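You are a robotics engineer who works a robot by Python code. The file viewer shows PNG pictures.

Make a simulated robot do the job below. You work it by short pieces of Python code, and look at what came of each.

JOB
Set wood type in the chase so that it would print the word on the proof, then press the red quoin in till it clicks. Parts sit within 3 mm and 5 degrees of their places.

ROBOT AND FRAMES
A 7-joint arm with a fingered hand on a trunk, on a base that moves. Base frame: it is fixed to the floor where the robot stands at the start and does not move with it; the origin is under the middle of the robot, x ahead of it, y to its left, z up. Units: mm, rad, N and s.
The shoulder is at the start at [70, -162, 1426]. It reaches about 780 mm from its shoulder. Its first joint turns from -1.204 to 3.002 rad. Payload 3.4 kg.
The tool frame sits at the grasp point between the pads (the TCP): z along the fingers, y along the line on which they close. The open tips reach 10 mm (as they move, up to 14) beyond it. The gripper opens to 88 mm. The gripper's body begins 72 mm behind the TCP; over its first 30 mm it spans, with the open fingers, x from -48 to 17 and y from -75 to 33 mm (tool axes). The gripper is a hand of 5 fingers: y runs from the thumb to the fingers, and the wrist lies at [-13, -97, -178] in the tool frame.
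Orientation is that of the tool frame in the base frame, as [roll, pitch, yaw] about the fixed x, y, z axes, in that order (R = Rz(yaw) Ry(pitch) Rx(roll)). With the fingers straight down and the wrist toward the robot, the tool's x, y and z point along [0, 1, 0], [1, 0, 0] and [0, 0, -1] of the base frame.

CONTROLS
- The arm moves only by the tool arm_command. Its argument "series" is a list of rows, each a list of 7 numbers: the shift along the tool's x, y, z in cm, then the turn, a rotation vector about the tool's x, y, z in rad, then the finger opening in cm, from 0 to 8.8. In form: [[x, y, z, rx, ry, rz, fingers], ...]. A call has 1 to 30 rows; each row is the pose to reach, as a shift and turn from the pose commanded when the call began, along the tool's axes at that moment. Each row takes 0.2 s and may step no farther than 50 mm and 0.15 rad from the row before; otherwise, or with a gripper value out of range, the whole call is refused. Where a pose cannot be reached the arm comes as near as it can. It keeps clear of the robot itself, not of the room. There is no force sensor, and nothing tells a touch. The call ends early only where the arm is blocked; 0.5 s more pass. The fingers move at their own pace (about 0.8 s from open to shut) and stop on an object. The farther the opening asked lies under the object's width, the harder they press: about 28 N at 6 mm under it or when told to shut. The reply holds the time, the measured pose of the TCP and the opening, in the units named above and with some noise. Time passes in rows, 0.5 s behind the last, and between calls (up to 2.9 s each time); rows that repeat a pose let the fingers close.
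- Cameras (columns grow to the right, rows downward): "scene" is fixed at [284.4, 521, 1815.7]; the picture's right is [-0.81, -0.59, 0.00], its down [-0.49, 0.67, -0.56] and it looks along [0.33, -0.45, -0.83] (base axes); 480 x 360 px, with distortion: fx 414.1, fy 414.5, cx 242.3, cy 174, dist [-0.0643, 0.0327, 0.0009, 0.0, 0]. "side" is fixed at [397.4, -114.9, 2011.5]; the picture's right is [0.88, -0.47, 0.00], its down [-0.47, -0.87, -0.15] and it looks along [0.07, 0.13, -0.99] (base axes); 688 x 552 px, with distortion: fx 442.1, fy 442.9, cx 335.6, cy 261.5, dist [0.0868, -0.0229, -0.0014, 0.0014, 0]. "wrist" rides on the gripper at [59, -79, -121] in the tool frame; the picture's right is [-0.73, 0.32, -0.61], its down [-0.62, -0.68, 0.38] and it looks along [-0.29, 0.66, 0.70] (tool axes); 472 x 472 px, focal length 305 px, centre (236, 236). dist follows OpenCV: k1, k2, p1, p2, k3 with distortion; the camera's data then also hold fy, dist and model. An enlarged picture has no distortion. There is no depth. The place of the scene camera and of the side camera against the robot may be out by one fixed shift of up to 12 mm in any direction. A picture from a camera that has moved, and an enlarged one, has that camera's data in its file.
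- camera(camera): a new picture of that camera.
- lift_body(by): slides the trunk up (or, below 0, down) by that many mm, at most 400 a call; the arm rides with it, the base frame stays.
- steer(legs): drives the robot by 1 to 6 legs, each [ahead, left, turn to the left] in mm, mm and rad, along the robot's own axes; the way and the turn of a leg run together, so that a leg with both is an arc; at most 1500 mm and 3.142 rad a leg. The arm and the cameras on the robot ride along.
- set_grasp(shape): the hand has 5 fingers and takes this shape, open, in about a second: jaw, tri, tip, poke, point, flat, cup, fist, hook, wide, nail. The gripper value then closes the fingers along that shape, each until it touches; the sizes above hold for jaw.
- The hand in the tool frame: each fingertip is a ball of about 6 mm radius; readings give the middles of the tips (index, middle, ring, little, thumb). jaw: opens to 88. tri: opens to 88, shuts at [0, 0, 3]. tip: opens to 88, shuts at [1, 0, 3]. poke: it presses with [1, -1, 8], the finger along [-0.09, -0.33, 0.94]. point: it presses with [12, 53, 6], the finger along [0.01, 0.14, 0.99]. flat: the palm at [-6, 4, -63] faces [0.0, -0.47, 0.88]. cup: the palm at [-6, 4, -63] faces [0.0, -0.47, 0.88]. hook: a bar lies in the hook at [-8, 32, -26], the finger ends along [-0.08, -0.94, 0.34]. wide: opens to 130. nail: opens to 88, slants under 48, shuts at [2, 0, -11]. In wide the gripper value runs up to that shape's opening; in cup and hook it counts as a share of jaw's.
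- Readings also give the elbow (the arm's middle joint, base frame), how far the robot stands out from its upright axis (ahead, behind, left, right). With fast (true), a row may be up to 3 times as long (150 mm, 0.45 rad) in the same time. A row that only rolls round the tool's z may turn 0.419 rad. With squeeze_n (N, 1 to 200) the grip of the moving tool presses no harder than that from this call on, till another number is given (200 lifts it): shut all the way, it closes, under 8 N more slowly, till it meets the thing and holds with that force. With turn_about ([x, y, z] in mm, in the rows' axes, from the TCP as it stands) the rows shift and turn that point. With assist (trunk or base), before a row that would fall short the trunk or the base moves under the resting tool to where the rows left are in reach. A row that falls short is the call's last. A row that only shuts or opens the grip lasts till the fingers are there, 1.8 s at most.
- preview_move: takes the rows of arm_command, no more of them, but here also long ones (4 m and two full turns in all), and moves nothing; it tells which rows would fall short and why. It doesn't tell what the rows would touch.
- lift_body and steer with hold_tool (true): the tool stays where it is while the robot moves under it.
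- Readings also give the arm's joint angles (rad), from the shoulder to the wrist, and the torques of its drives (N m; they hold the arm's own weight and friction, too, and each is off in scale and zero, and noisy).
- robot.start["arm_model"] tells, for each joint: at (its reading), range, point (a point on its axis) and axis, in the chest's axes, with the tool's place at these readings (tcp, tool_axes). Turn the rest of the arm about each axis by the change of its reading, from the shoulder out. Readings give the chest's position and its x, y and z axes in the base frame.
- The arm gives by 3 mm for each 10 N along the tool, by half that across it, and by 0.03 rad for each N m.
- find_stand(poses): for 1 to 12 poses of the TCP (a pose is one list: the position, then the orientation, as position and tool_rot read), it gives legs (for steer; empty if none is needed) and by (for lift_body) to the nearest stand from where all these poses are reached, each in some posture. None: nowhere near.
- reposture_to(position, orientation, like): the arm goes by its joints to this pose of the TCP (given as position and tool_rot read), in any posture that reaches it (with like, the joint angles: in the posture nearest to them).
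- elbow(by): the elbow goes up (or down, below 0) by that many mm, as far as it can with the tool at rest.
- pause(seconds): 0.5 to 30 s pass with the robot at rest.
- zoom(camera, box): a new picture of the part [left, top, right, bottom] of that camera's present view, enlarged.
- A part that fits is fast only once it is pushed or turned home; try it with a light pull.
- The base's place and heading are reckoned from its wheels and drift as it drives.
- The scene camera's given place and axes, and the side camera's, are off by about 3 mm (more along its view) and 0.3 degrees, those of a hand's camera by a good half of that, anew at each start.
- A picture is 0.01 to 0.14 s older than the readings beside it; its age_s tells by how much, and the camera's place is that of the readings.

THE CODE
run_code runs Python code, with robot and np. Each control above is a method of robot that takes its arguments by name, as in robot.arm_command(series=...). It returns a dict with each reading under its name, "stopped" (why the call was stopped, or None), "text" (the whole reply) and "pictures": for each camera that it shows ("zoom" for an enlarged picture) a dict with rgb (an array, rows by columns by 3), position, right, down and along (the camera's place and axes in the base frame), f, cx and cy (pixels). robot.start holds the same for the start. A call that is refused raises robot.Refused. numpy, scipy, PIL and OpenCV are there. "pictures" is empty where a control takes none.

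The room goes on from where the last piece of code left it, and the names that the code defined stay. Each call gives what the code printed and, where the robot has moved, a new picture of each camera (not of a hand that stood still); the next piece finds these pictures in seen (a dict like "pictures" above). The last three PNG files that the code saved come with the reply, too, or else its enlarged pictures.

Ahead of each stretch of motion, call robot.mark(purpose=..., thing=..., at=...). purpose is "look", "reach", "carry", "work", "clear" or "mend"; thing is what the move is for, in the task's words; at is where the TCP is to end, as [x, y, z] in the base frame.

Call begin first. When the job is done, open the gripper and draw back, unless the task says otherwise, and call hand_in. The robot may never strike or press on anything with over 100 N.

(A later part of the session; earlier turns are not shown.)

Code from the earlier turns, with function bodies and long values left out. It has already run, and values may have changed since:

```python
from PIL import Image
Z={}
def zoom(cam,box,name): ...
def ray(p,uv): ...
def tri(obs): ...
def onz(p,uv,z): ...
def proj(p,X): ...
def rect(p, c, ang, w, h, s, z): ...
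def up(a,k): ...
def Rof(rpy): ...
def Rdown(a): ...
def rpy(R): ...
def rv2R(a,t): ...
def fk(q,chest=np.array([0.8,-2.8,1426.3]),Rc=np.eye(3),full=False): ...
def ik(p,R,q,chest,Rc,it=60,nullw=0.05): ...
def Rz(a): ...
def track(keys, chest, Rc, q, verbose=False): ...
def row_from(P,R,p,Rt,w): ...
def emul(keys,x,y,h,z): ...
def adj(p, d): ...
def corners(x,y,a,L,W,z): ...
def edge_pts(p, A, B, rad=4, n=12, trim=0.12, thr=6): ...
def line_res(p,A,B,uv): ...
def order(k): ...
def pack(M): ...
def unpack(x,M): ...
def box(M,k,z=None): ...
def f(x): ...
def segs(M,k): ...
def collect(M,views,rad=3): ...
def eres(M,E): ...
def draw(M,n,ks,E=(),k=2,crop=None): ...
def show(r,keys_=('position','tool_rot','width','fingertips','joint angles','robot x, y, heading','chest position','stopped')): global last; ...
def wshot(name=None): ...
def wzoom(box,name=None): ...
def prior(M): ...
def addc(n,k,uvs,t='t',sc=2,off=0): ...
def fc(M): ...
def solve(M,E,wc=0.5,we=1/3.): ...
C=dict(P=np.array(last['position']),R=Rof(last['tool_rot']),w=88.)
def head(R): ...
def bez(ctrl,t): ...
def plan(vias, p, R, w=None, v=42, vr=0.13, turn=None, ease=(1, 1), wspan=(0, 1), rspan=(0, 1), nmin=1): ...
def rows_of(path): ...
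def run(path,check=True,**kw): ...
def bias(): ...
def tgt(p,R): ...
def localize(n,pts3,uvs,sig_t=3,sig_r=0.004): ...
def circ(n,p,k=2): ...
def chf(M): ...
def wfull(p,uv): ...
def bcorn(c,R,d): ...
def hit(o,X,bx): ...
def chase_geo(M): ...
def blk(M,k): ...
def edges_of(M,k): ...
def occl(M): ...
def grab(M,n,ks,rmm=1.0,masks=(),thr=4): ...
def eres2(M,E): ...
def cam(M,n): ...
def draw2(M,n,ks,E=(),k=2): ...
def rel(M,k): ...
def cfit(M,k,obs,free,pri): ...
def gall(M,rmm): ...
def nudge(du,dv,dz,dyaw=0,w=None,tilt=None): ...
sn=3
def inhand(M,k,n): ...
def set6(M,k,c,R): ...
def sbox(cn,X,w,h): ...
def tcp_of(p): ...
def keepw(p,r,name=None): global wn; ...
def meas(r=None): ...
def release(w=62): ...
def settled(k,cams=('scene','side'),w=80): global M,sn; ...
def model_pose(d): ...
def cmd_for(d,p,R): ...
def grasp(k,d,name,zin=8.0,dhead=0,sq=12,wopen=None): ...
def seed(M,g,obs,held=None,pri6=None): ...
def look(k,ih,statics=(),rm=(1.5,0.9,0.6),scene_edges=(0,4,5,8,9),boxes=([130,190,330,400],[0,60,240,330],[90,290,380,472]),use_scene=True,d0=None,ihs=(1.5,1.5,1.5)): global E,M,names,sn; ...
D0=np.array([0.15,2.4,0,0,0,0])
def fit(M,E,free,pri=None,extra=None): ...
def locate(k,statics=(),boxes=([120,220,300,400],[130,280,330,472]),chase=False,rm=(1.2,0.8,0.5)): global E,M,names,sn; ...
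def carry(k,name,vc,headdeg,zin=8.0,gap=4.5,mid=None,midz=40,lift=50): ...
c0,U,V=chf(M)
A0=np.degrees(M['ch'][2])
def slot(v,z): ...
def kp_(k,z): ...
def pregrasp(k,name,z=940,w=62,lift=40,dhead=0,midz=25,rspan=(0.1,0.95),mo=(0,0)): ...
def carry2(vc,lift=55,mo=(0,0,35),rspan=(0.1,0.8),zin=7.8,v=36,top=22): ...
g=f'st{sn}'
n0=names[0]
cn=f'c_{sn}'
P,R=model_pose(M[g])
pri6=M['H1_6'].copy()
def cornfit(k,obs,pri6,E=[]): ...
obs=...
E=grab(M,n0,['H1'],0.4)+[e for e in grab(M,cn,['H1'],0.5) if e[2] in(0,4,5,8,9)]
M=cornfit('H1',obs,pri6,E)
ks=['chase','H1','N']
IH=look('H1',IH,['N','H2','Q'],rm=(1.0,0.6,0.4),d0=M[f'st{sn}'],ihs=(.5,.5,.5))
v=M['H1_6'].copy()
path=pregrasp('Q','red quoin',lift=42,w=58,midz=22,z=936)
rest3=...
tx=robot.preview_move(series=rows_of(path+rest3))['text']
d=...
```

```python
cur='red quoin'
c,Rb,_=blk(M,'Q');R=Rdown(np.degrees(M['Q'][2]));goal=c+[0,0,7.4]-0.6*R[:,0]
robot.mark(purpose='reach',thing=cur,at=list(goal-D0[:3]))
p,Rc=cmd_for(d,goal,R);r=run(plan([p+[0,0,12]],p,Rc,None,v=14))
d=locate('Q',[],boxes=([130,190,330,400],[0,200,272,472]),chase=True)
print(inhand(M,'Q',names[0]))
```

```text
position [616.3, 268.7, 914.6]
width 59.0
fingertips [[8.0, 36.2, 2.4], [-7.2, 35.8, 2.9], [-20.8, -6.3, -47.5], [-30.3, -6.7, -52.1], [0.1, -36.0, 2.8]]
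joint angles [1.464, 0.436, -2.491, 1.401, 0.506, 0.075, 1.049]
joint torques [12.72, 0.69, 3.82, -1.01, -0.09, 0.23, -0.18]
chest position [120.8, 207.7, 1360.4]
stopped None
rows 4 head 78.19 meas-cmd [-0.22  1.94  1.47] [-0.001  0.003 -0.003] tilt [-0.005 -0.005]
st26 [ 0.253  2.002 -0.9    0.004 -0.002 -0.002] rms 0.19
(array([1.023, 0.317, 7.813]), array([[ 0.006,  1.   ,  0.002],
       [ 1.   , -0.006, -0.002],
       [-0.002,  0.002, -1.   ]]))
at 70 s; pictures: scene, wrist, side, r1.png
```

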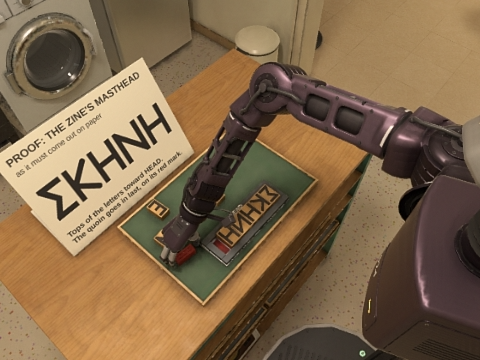

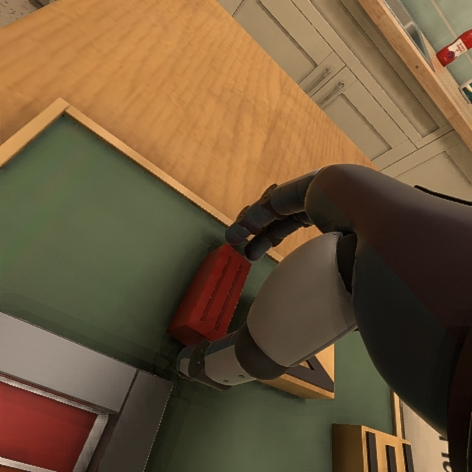

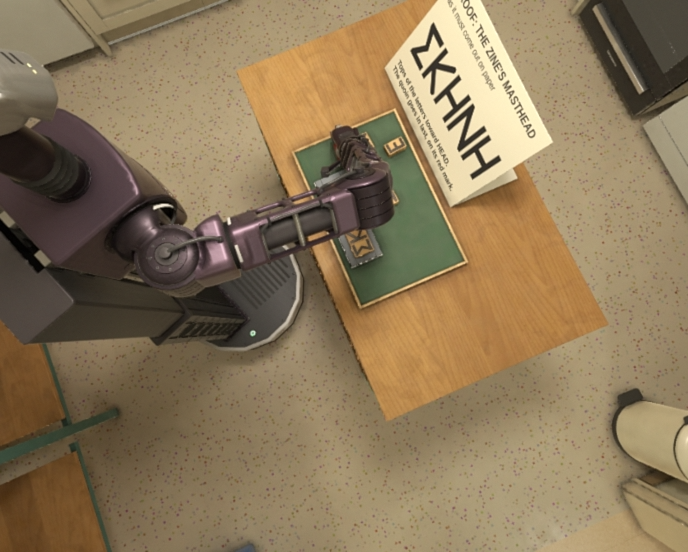

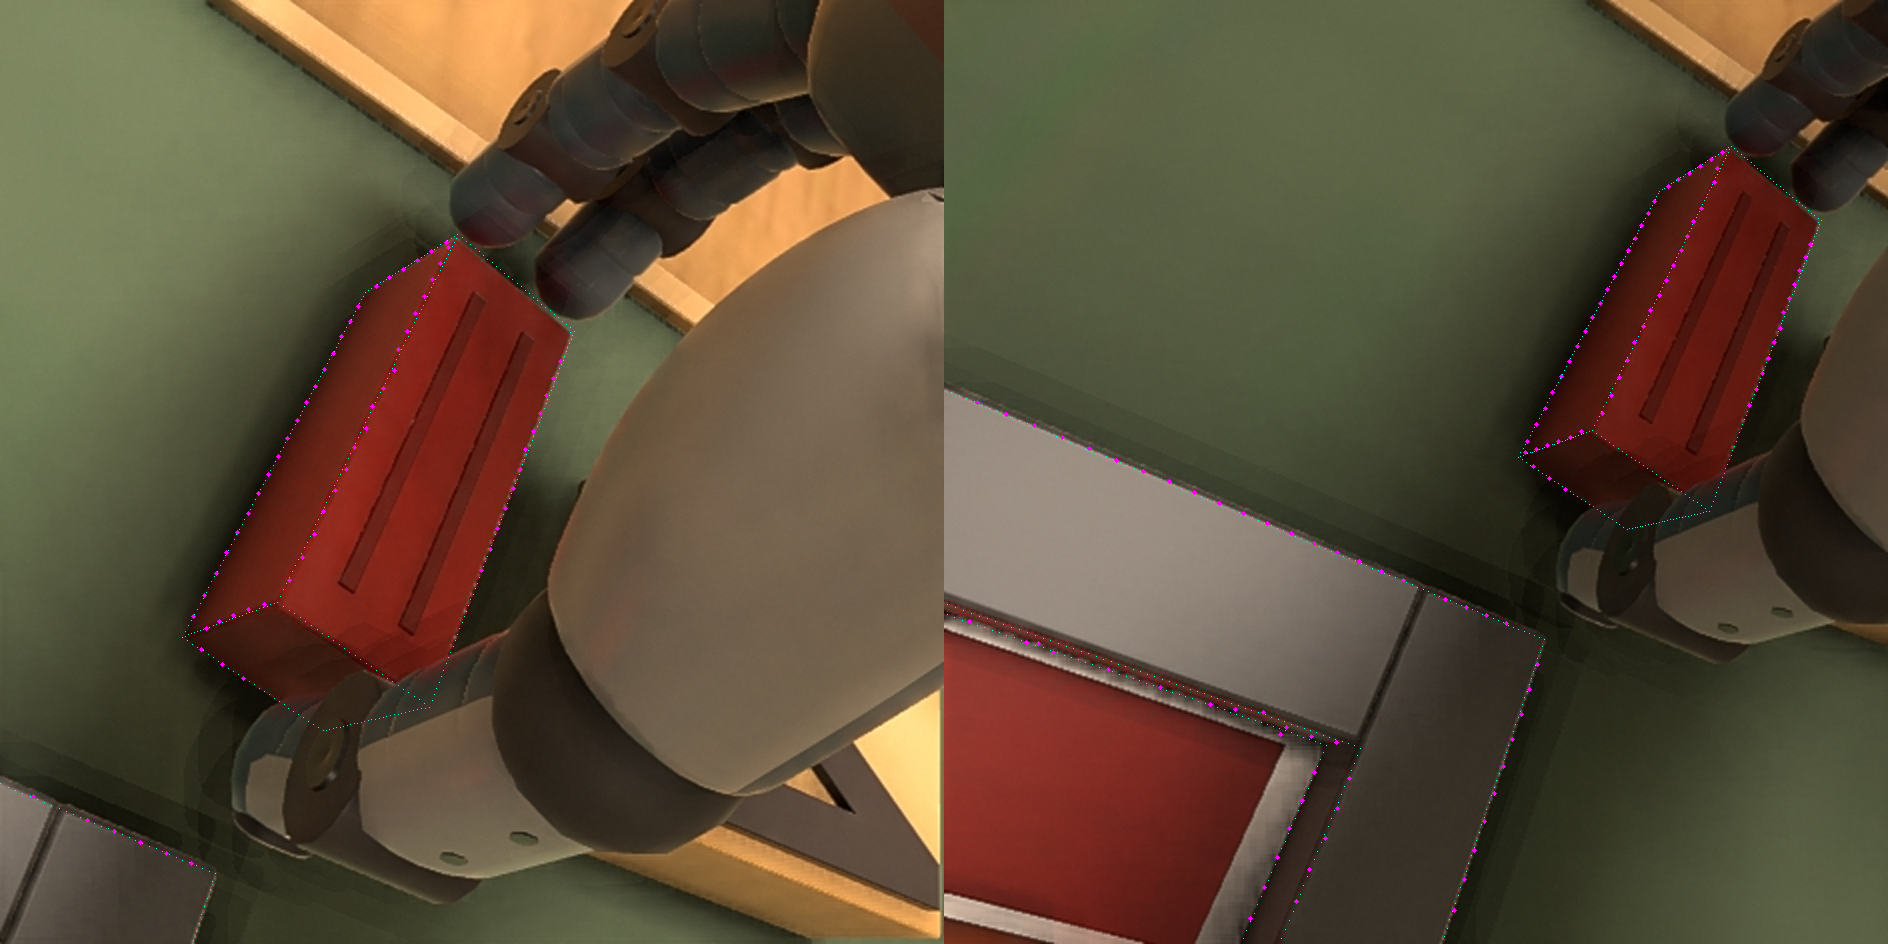

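```python
p=C['P']+0.6*C['R'][:,0]+[0,0,-0.3]
r=run([(p,C['R'],55),(p,C['R'],40),(p,C['R'],40)],squeeze_n=12)
a=wzoom([130,190,330,400]);Image.fromarray(up(Z[a]['rgb'],2)).save('r3.png')
IH=(np.array([0.2,0.2,8.0]),np.array([[0,1,0],[1,0,0],[0,0,-1.]]))
pq,Rq=tgt(slot(95.5,M['chd'][3]+5.5+10.3+8.0),Rdown(A0));cands={}
for mo in[(0,0,20),(0,0,30),(15,-10,20)]:
    o=[]
    for rs in[(0.1,0.6),(0.1,0.75),(0.15,0.88)]:
        path=plan([C['P']+[0,0,42],(C['P']+pq)/2+mo,pq+[0,0,20],pq+[0,0,14]],pq,Rq,v=36,rspan=rs);cands[(mo,rs)]=path
        o.append(robot.preview_move(series=rows_of(path+[(slot(94,922),Rdown(A0),40),(slot(94,945),Rdown(A0),40)]))['text'][:80].split('\n')[0])
    print(mo,o)
print([((q[0]-pq).round().tolist(),round(head(q[1]))) for q in cands[((0,0,30),(0.1,0.75))]])
```

```text
position [616.5, 268.7, 914.7]
width 45.4
fingertips [[6.9, 30.1, 3.0], [-6.8, 30.0, 2.7], [-21.2, -6.3, -50.8], [-30.2, -7.6, -55.5], [-0.2, -29.6, 1.3]]
joint angles [1.464, 0.436, -2.491, 1.401, 0.506, 0.073, 1.047]
joint torques [13.25, 0.34, 3.67, -0.87, -0.03, 0.26, -0.22]
chest position [120.8, 207.8, 1360.4]
stopped None
rows 3 head 78.17 meas-cmd [0.7  1.76 1.91] [-0.002  0.002 -0.003] tilt [-0.004 -0.005]
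(0, 0, 20) ['every row is in reach', 'every row is in reach', 'every row is in reach']
(0, 0, 30) ['every row is in reach', 'every row is in reach', 'every row is in reach']
(15, -10, 20) ['every row is in reach', 'every row is in reach', 'every row is in reach']
[([56.0, 66.0, -10.0], 78), ([55.0, 64.0, 0.0], 71), ([52.0, 62.0, 7.0], 65), ([50.0, 59.0, 12.0], 58), ([46.0, 55.0, 15.0], 51), ([43.0, 50.0, 17.0], 44), ([39.0, 46.0, 18.0], 37), ([35.0, 42.0, 19.0], 30), ([32.0, 38.0, 19.0], 24), ([28.0, 33.0, 19.0], 17), ([24.0, 28.0, 19.0], 10), ([19.0, 22.0, 19.0], 3), ([12.0, 14.0, 19.0], -4), ([0.0, 0.0, 10.0], -4), ([0.0, 0.0, 0.0], -4)]
at 72 s; pictures: scene, wrist, side, r3.png
```

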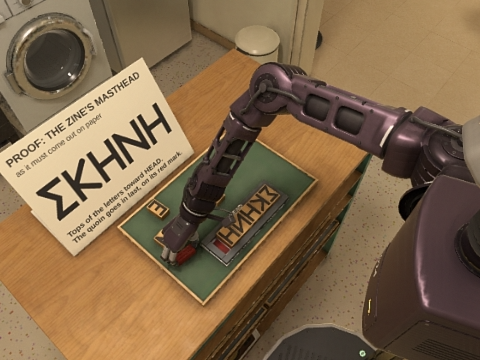

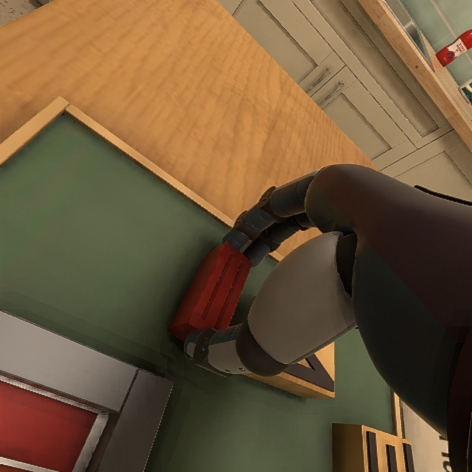

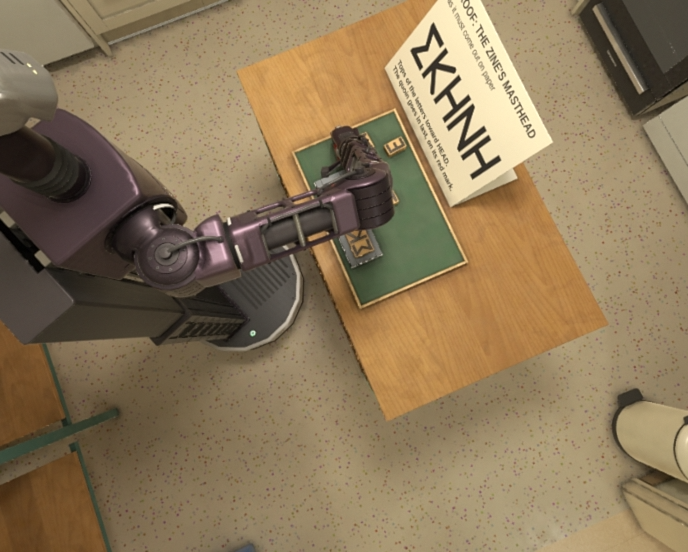

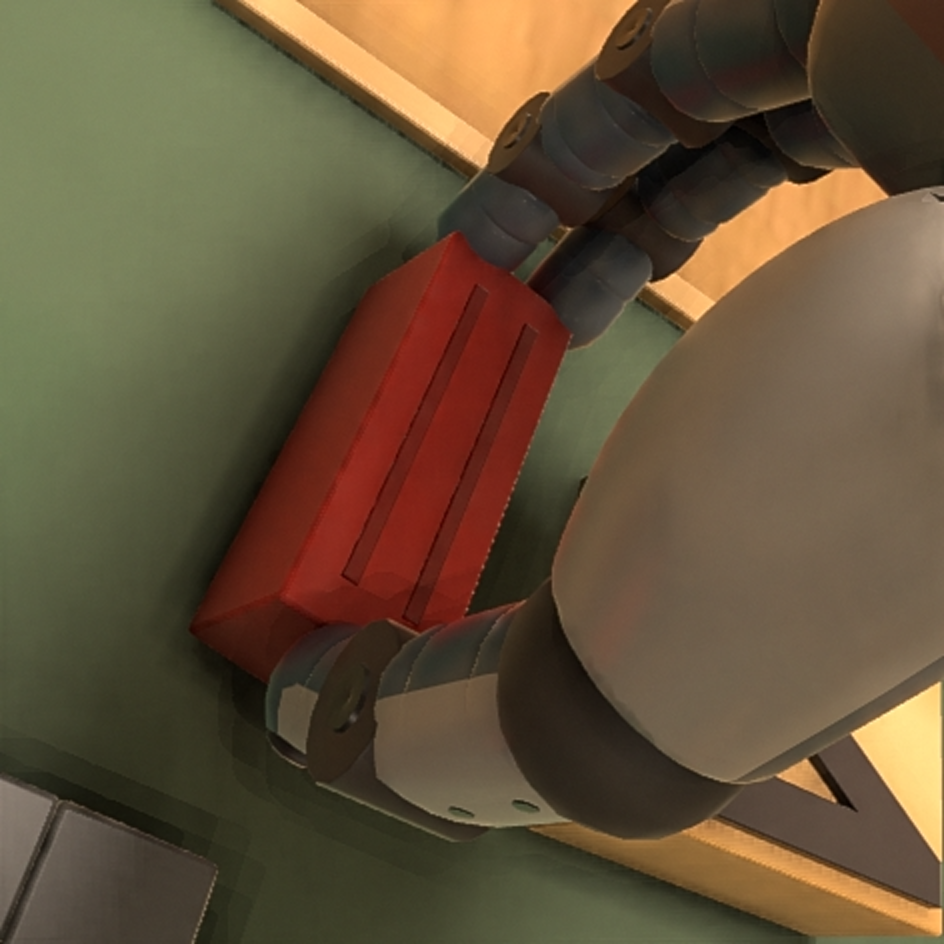

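```python
robot.mark(purpose='carry',thing=cur,at=list(slot(94,924)))
path=plan([C['P']+[0,0,44],(C['P']+pq)/2+[0,0,28],pq+[0,0,20],pq+[0,0,14]],pq,Rq,v=36,rspan=(0.15,0.8))
r=run(path)
IH=look('Q',IH,['H1','N','H2'],rm=(2.0,1.2,0.8,0.5),d0=np.array([0.3,2.3,-0.5,0.004,0.002,0.003]),ihs=(.8,.8,.8))
```

```text
position [558.8, 201.2, 936.1]
width 45.4
fingertips [[6.9, 30.1, 3.0], [-6.8, 30.0, 2.7], [-20.7, -4.3, -55.4], [-31.0, -5.0, -59.0], [-0.2, -29.6, 1.3]]
joint angles [1.187, 0.651, -2.065, 1.997, 0.316, -1.4, 2.142]
joint torques [10.39, 0.92, 4.68, 1.33, -0.43, -0.28, -0.22]
chest position [119.4, 207.2, 1360.8]
stopped None
rows 15 head -4.27 meas-cmd [-0.43  1.53  1.51] [-0.002  0.002  0.   ] tilt [-0.    -0.001]
st27 [-0.001  1.719  0.141  0.002  0.     0.001]
Q centre u,v -0.15 95.82 yaw 0.48 tilt(u,v) deg [ 0.61 -0.19]
 bottom [[24.89, 105.85, 919.3], [-25.58, 105.43, 919.84], [-25.42, 85.87, 919.77], [25.05, 86.29, 919.24]]
 in hand [1.31 1.06 7.91] rms 0.19 edges [('w', 0, 17), ('w', 2, 13), ('w', 4, 18), ('w', 5, 3), ('w', 8, 6), ('w', 9, 5), ('c', 0, 18), ('c', 4, 11), ('c', 5, 6), ('c', 8, 6), ('c', 9, 5)]
at 75 s; pictures: scene, wrist, side, r1.png
```

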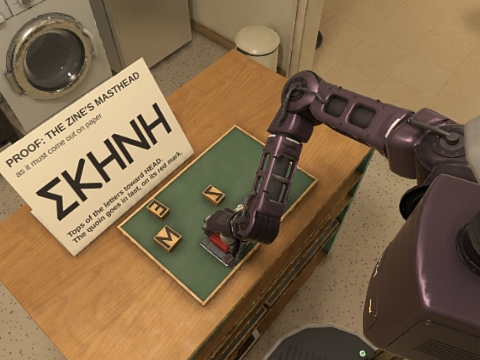

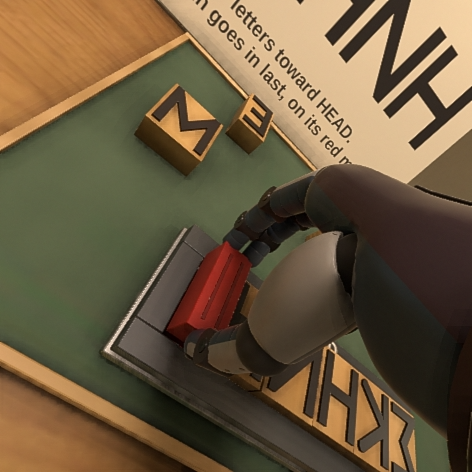

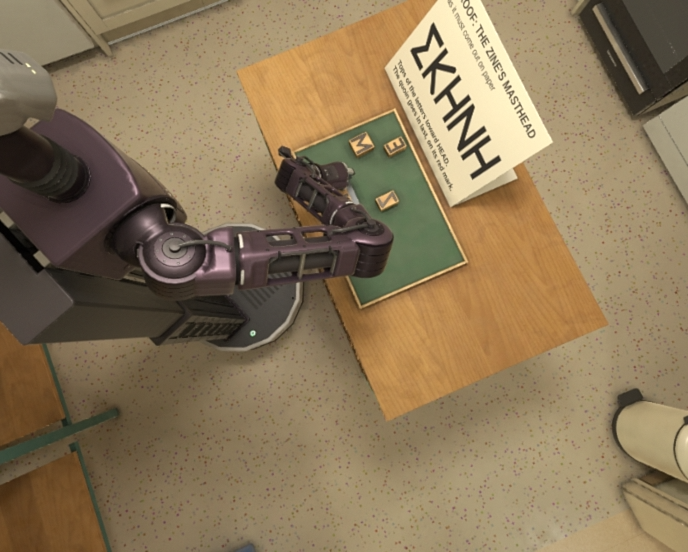

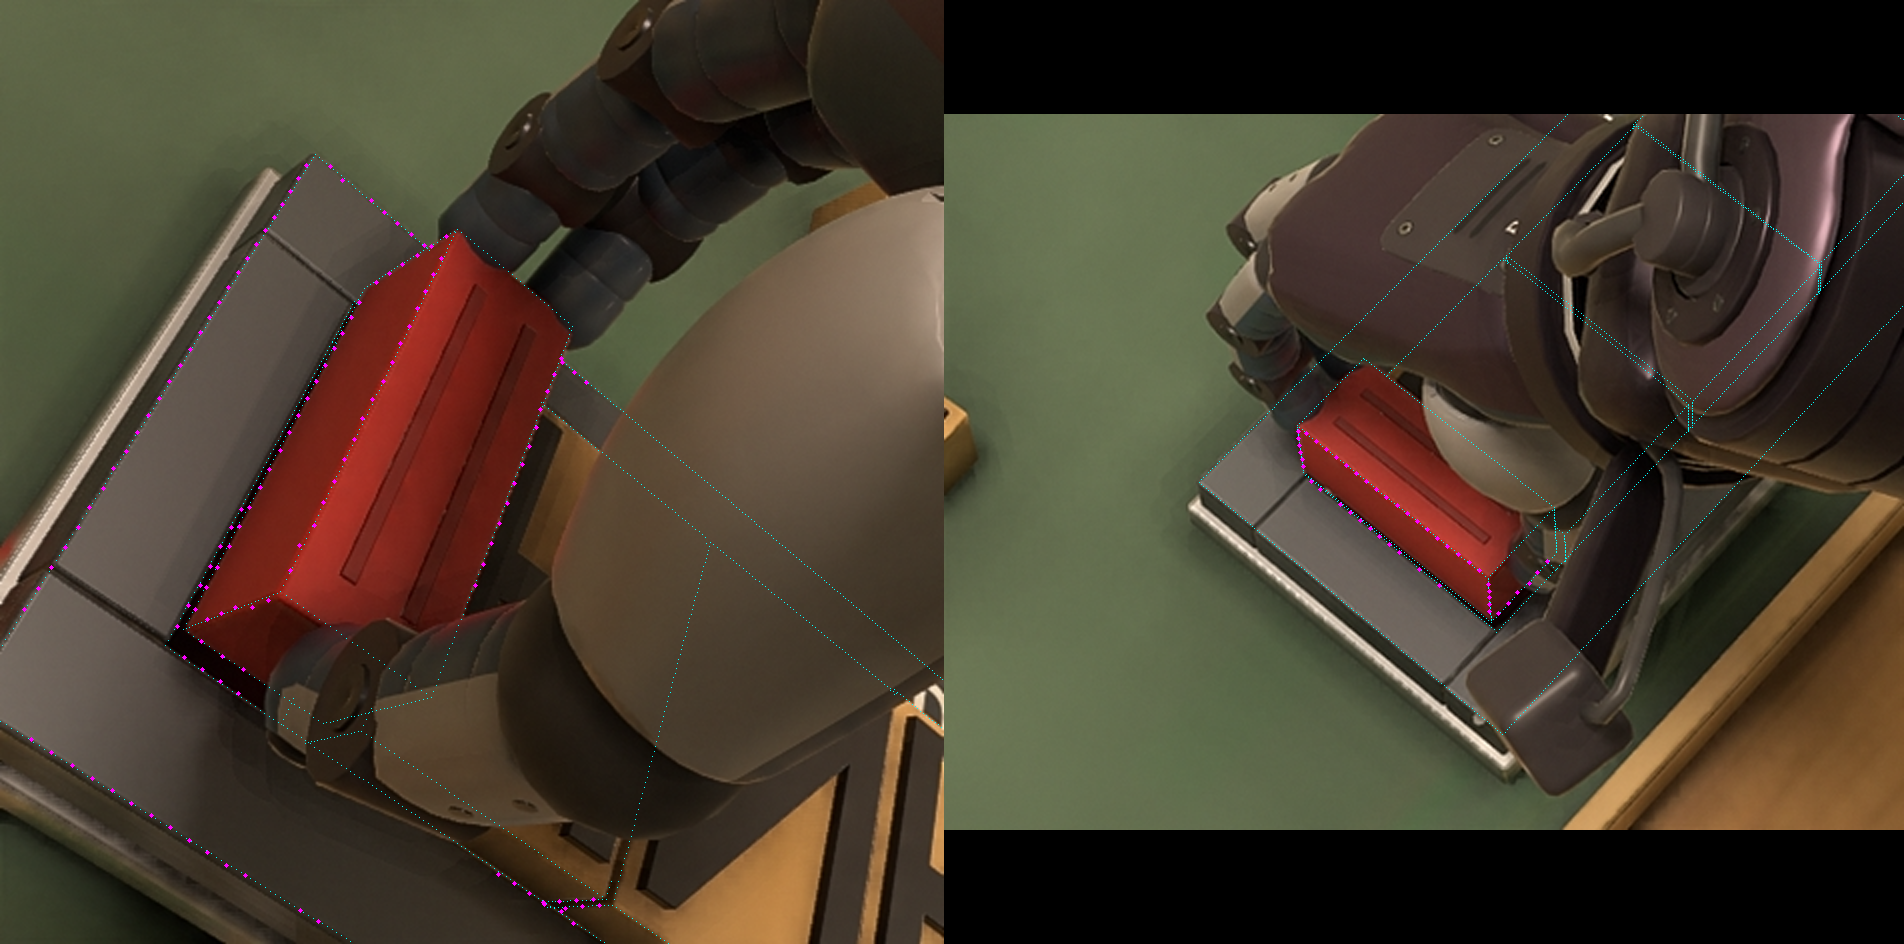

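```python
r=run([nudge(0.1,-2.1,-1.2,-0.45),nudge(0.1,-2.1,-4.3,-0.45),nudge(0.1,-2.1,-8.3,-0.45)])
IH=look('Q',IH,['H1','N','H2'],rm=(1.3,0.8,0.5),d0=M[f'st{sn}'],ihs=(.8,.8,.8))
```

```text
position [559.6, 199.7, 929.3]
width 45.4
fingertips [[6.9, 30.1, 3.0], [-6.8, 30.0, 2.7], [-20.7, -4.3, -55.4], [-31.0, -5.0, -59.0], [-0.2, -29.6, 1.3]]
joint angles [1.166, 0.649, -2.063, 1.972, 0.302, -1.389, 2.149]
joint torques [9.98, 1.22, 3.62, 1.39, -0.54, -0.16, -0.17]
chest position [119.4, 207.3, 1360.8]
stopped None
rows 3 head -4.88 meas-cmd [-0.84  0.92  0.75] [-0.003  0.001 -0.003] tilt [ 0.001 -0.002]
st28 [0.74  2.031 0.862 0.001 0.001 0.002]
Q centre u,v -0.24 93.72 yaw 0.05 tilt(u,v) deg [ 0.2  -1.16]
 bottom [[24.95, 103.73, 911.58], [-25.52, 103.69, 911.75], [-25.51, 84.13, 911.36], [24.97, 84.17, 911.18]]
 in hand [1.61 0.51 7.64] rms 0.17 edges [('w', 0, 18), ('w', 2, 14), ('w', 4, 18), ('w', 8, 6), ('w', 9, 5), ('c', 0, 18), ('c', 4, 18), ('c', 8, 5), ('c', 9, 5)]
at 76 s; pictures: scene, wrist, side, r1.png
```

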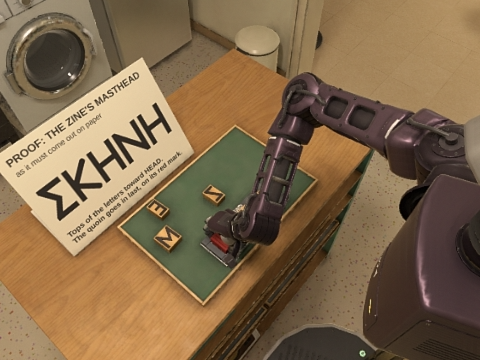

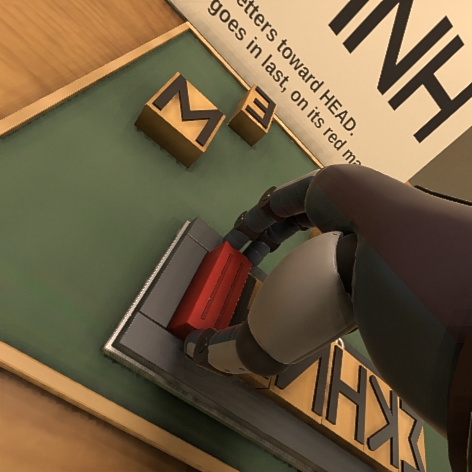

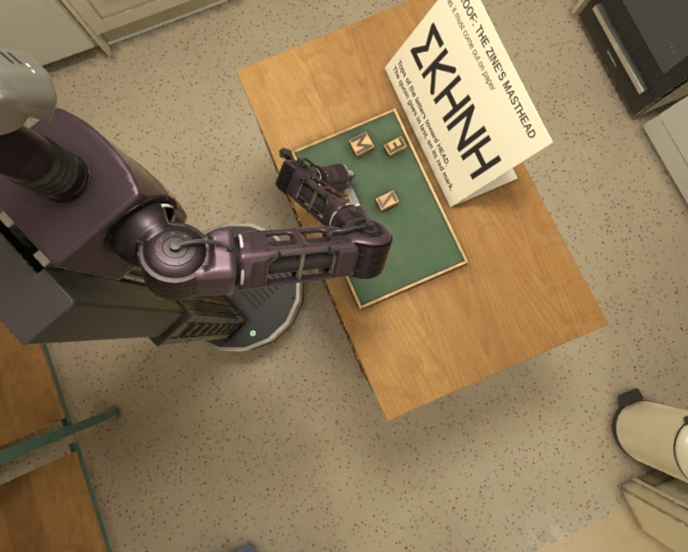

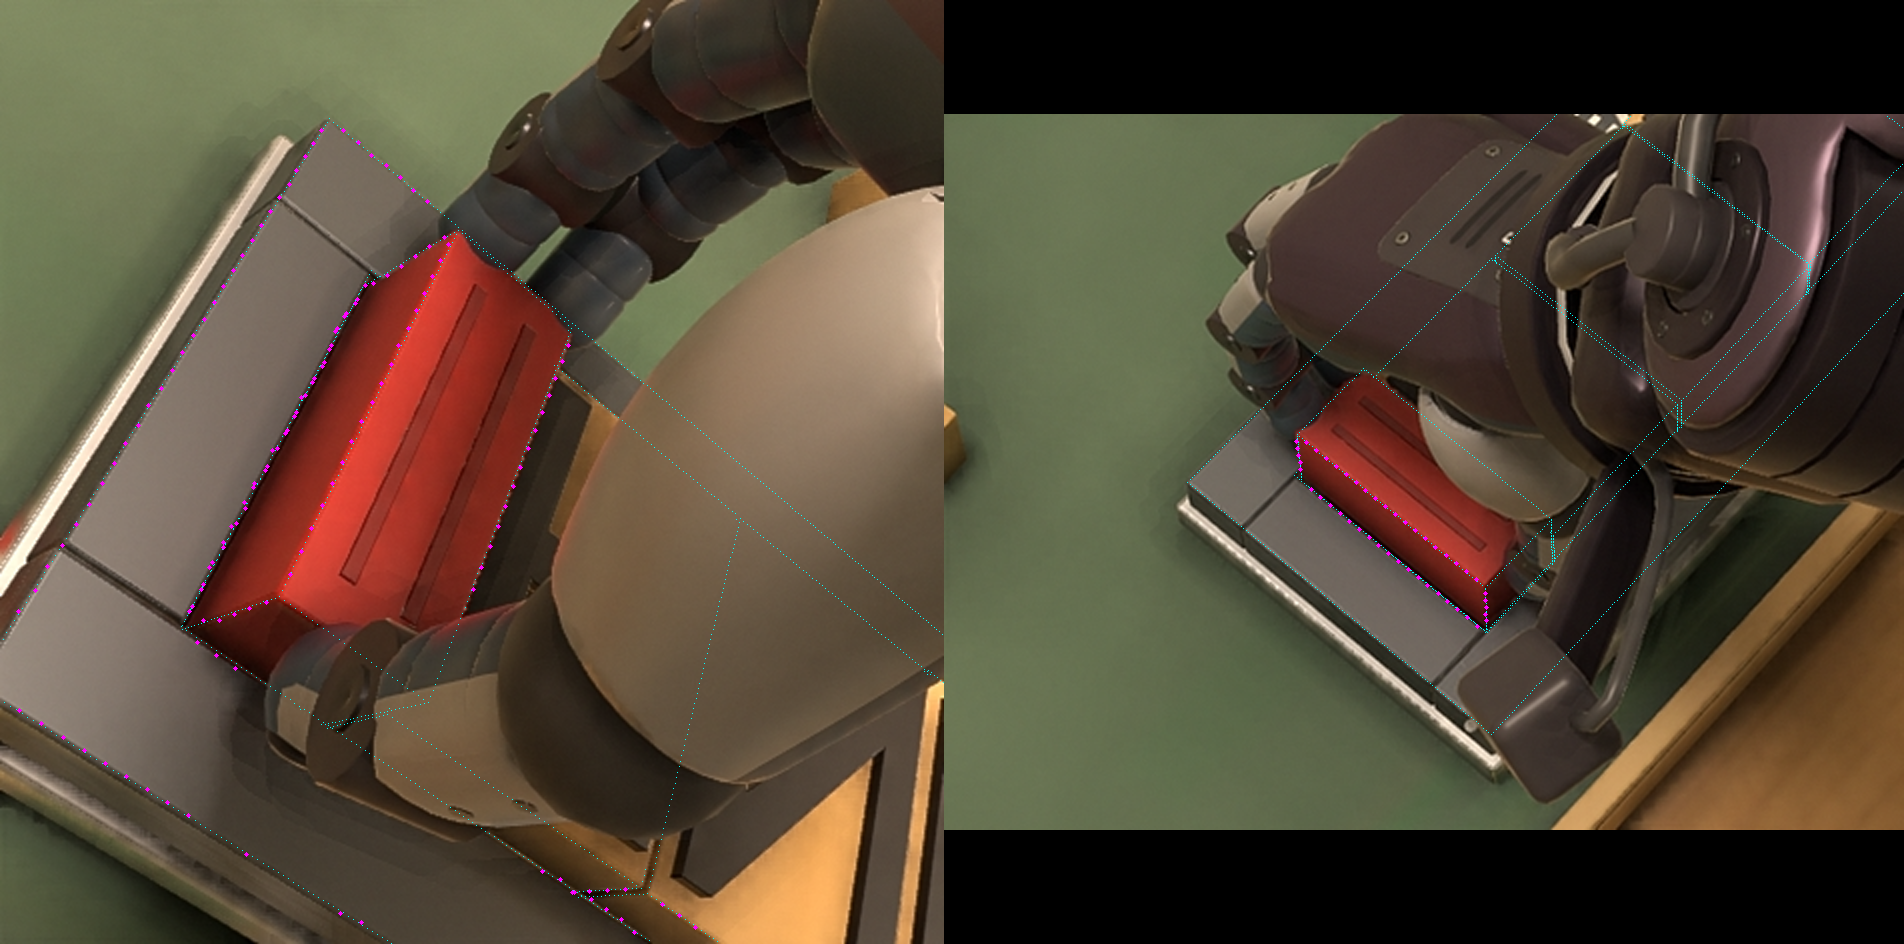

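```python
r=run([nudge(0.1,0.2,-2.2),nudge(0.1,0.2,-4.2)])
IH=look('Q',IH,['H1','N','H2'],rm=(1.3,0.8,0.5),d0=M[f'st{sn}'],ihs=(1.5,1.5,1.5))
```

```text
position [560.4, 198.6, 924.6]
width 45.3
fingertips [[6.9, 30.1, 3.0], [-6.8, 30.0, 2.7], [-20.7, -4.3, -55.4], [-31.0, -5.0, -59.0], [-0.2, -29.6, 1.3]]
joint angles [1.168, 0.639, -2.08, 1.957, 0.298, -1.375, 2.162]
joint torques [10.14, 1.36, 4.05, 1.07, -0.57, -0.32, -0.23]
chest position [119.2, 207.4, 1361.0]
stopped None
rows 2 head -4.77 meas-cmd [-1.    1.11  1.48] [-0.001  0.002 -0.001] tilt [0. 0.]
st29 [ 0.9    2.074 -0.428  0.     0.001  0.001]
Q centre u,v -0.13 94.03 yaw 0.28 tilt(u,v) deg [-0.22  1.  ]
 bottom [[25.1, 103.75, 907.06], [-25.37, 103.51, 906.87], [-25.28, 83.95, 907.21], [25.2, 84.19, 907.4]]
 in hand [1.47 0.55 7.21] rms 0.17 edges [('w', 0, 18), ('w', 2, 13), ('w', 8, 5), ('w', 9, 4), ('c', 0, 18), ('c', 8, 3), ('c', 9, 4)]
at 77 s; pictures: scene, wrist, side, r1.png
```

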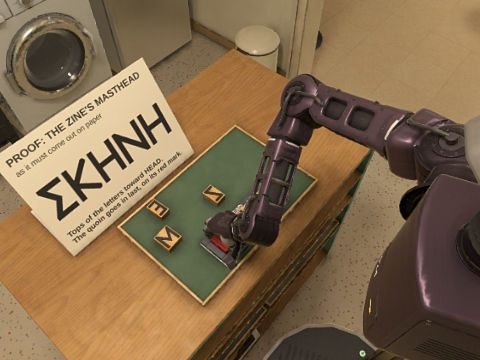

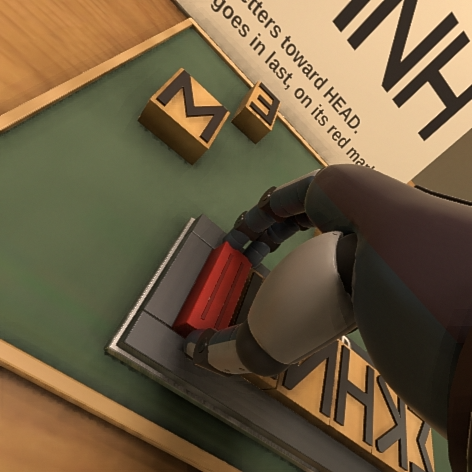

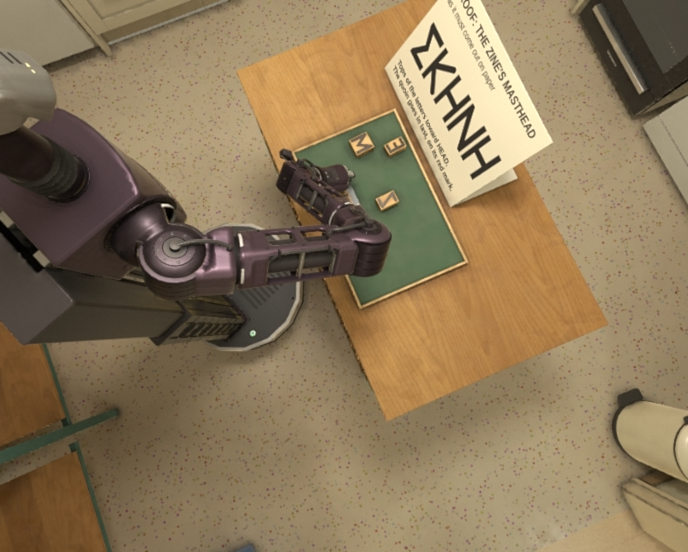

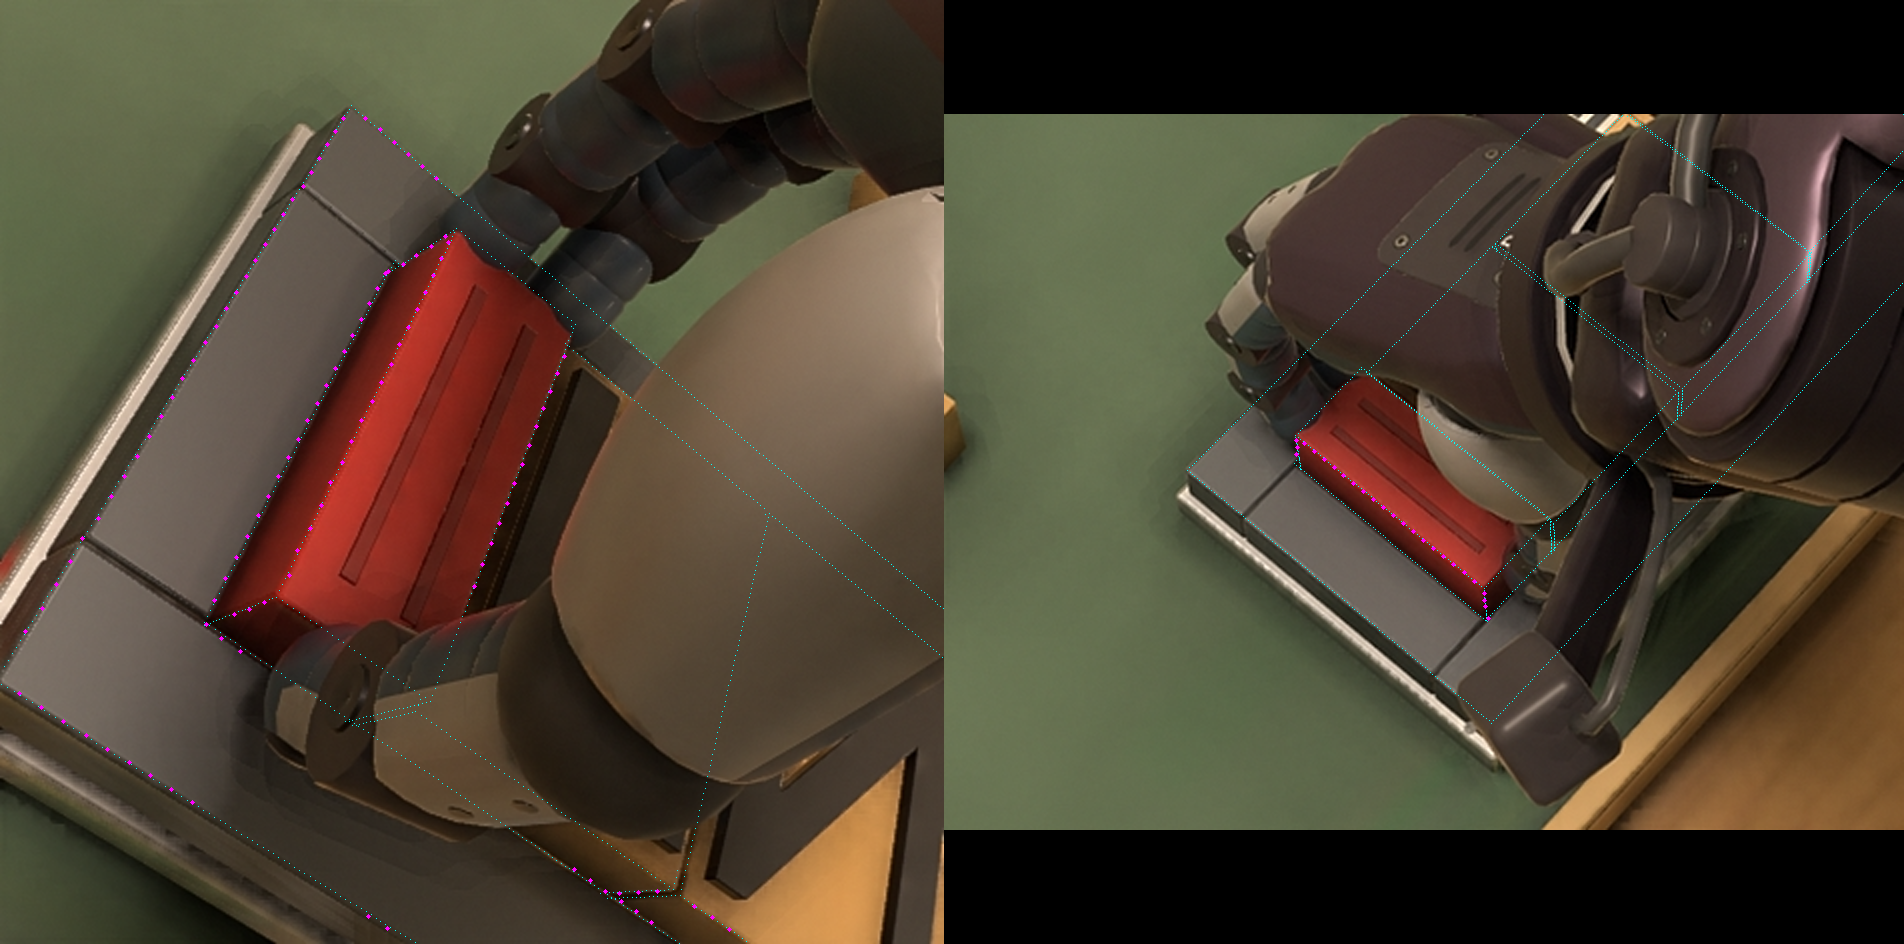

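```python
release(60)
robot.mark(purpose='reach',thing=cur,at=list(slot(94,948)))
p=C['P']+[0,0,24]
r=run(plan([],p,C['R'],60,v=14))
r=robot.set_grasp(shape='poke');show(r);C['w']=88.
def still(k,statics,d0,zs=3.0,boxes=([110,190,330,410],[0,60,240,330],[90,290,380,472]),scene_edges=(0,1,2,3,8,9)):
    global M,sn,E,names
    sn+=1;g=f'st{sn}';names=[wzoom(b) for b in boxes]
    for n in names:Z[n]['stop']=g
    M[g]=np.array(d0).copy();v=M[k+'_6'].copy();v[3:5]=0
    cn=f'c_{sn}';Z[cn]=robot.zoom(camera='scene',box=sbox('cF',v[:3],80,60))['pictures']['zoom']
    for rmm in(1.3,0.7):
        E=sum([grab(M,n,['chase']+statics,rmm) for n in names],[]);M,s=fit(M,E,[g],{g:(np.array(d0),np.array([1.,1,1,.003,.003,.003]))})
    E0=E
    for rmm in(2.5,1.3,0.7):
        E=E0+grab(M,names[0],[k],rmm)+[e for e in grab(M,cn,[k],rmm) if e[2] in scene_edges]
        M,s=fit(M,E,[k+'_6'],{k+'_6':(v,np.array([.5,.5,zs,.02,.02,.02]))})
    print(g,M[g]);rel(M,k);ks=['chase',k]+statics
    Image.fromarray(np.hstack([draw2(M,names[0],ks,E),np.pad(draw2(M,cn,ks,E),((114,114),(0,0),(0,0)))])).save('r1.png')
    Image.fromarray(np.hstack([up(Z[names[0]]['rgb'],2),np.pad(up(Z[cn]['rgb'],2),((114,114),(0,0),(0,0)))])).save('r2.png')
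still('Q',['H1','N','H2'],M[f'st{sn}'])
```

```text
position [560.5, 198.2, 924.6]
width 60.7
fingertips [[7.0, 36.1, 2.2], [-6.8, 36.1, 3.5], [-20.6, -5.7, -47.8], [-31.2, -6.1, -52.9], [-0.1, -36.8, 2.8]]
joint angles [1.168, 0.639, -2.08, 1.957, 0.298, -1.375, 2.162]
joint torques [10.17, 1.23, 3.81, 1.12, -0.48, -0.32, -0.21]
chest position [119.3, 207.3, 1361.0]
stopped None
rows 1 head -4.78 meas-cmd [-0.9   0.76  1.5 ] [-0.002  0.002 -0.001] tilt [ 0. -0.]
position [560.8, 199.1, 948.9]
width 60.1
fingertips [[7.0, 36.1, 2.2], [-6.8, 36.1, 3.5], [-20.9, -5.9, -47.0], [-30.6, -7.1, -51.9], [-0.1, -36.8, 2.8]]
joint angles [1.227, 0.661, -2.075, 2.035, 0.344, -1.417, 2.15]
joint torques [10.4, 1.82, 3.97, 1.19, -0.35, -0.18, -0.24]
chest position [119.8, 208.3, 1360.3]
stopped None
rows 4 head -4.81 meas-cmd [0.51 1.88 1.31] [-0.005 -0.002 -0.001] tilt [ 0.004 -0.004]
position [560.6, 198.9, 948.6]
tool_rot [3.139, 0.003, 1.487]
width 0.0
fingertips [[1.3, 4.3, 3.9], [-6.2, -3.3, -34.9], [-20.3, -6.0, -44.7], [-32.3, -8.9, -48.0], [9.3, 2.8, -31.6]]
joint angles [1.227, 0.661, -2.075, 2.033, 0.346, -1.415, 2.15]
robot x, y, heading [115.5, 204.2, 0.278]
chest position [119.7, 208.1, 1360.4]
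stopped None
st30 [-0.03   1.617 -0.706  0.004  0.001  0.   ]
Q centre u,v 0.11 93.76 yaw 0.21 tilt(u,v) deg [0.58 0.01]
 bottom [[25.2, 103.63, 904.74], [-25.27, 103.45, 905.25], [-25.2, 83.88, 905.26], [25.27, 84.07, 904.75]]
at 81 s; pictures: scene, wrist, side, r1.png, r2.png
```

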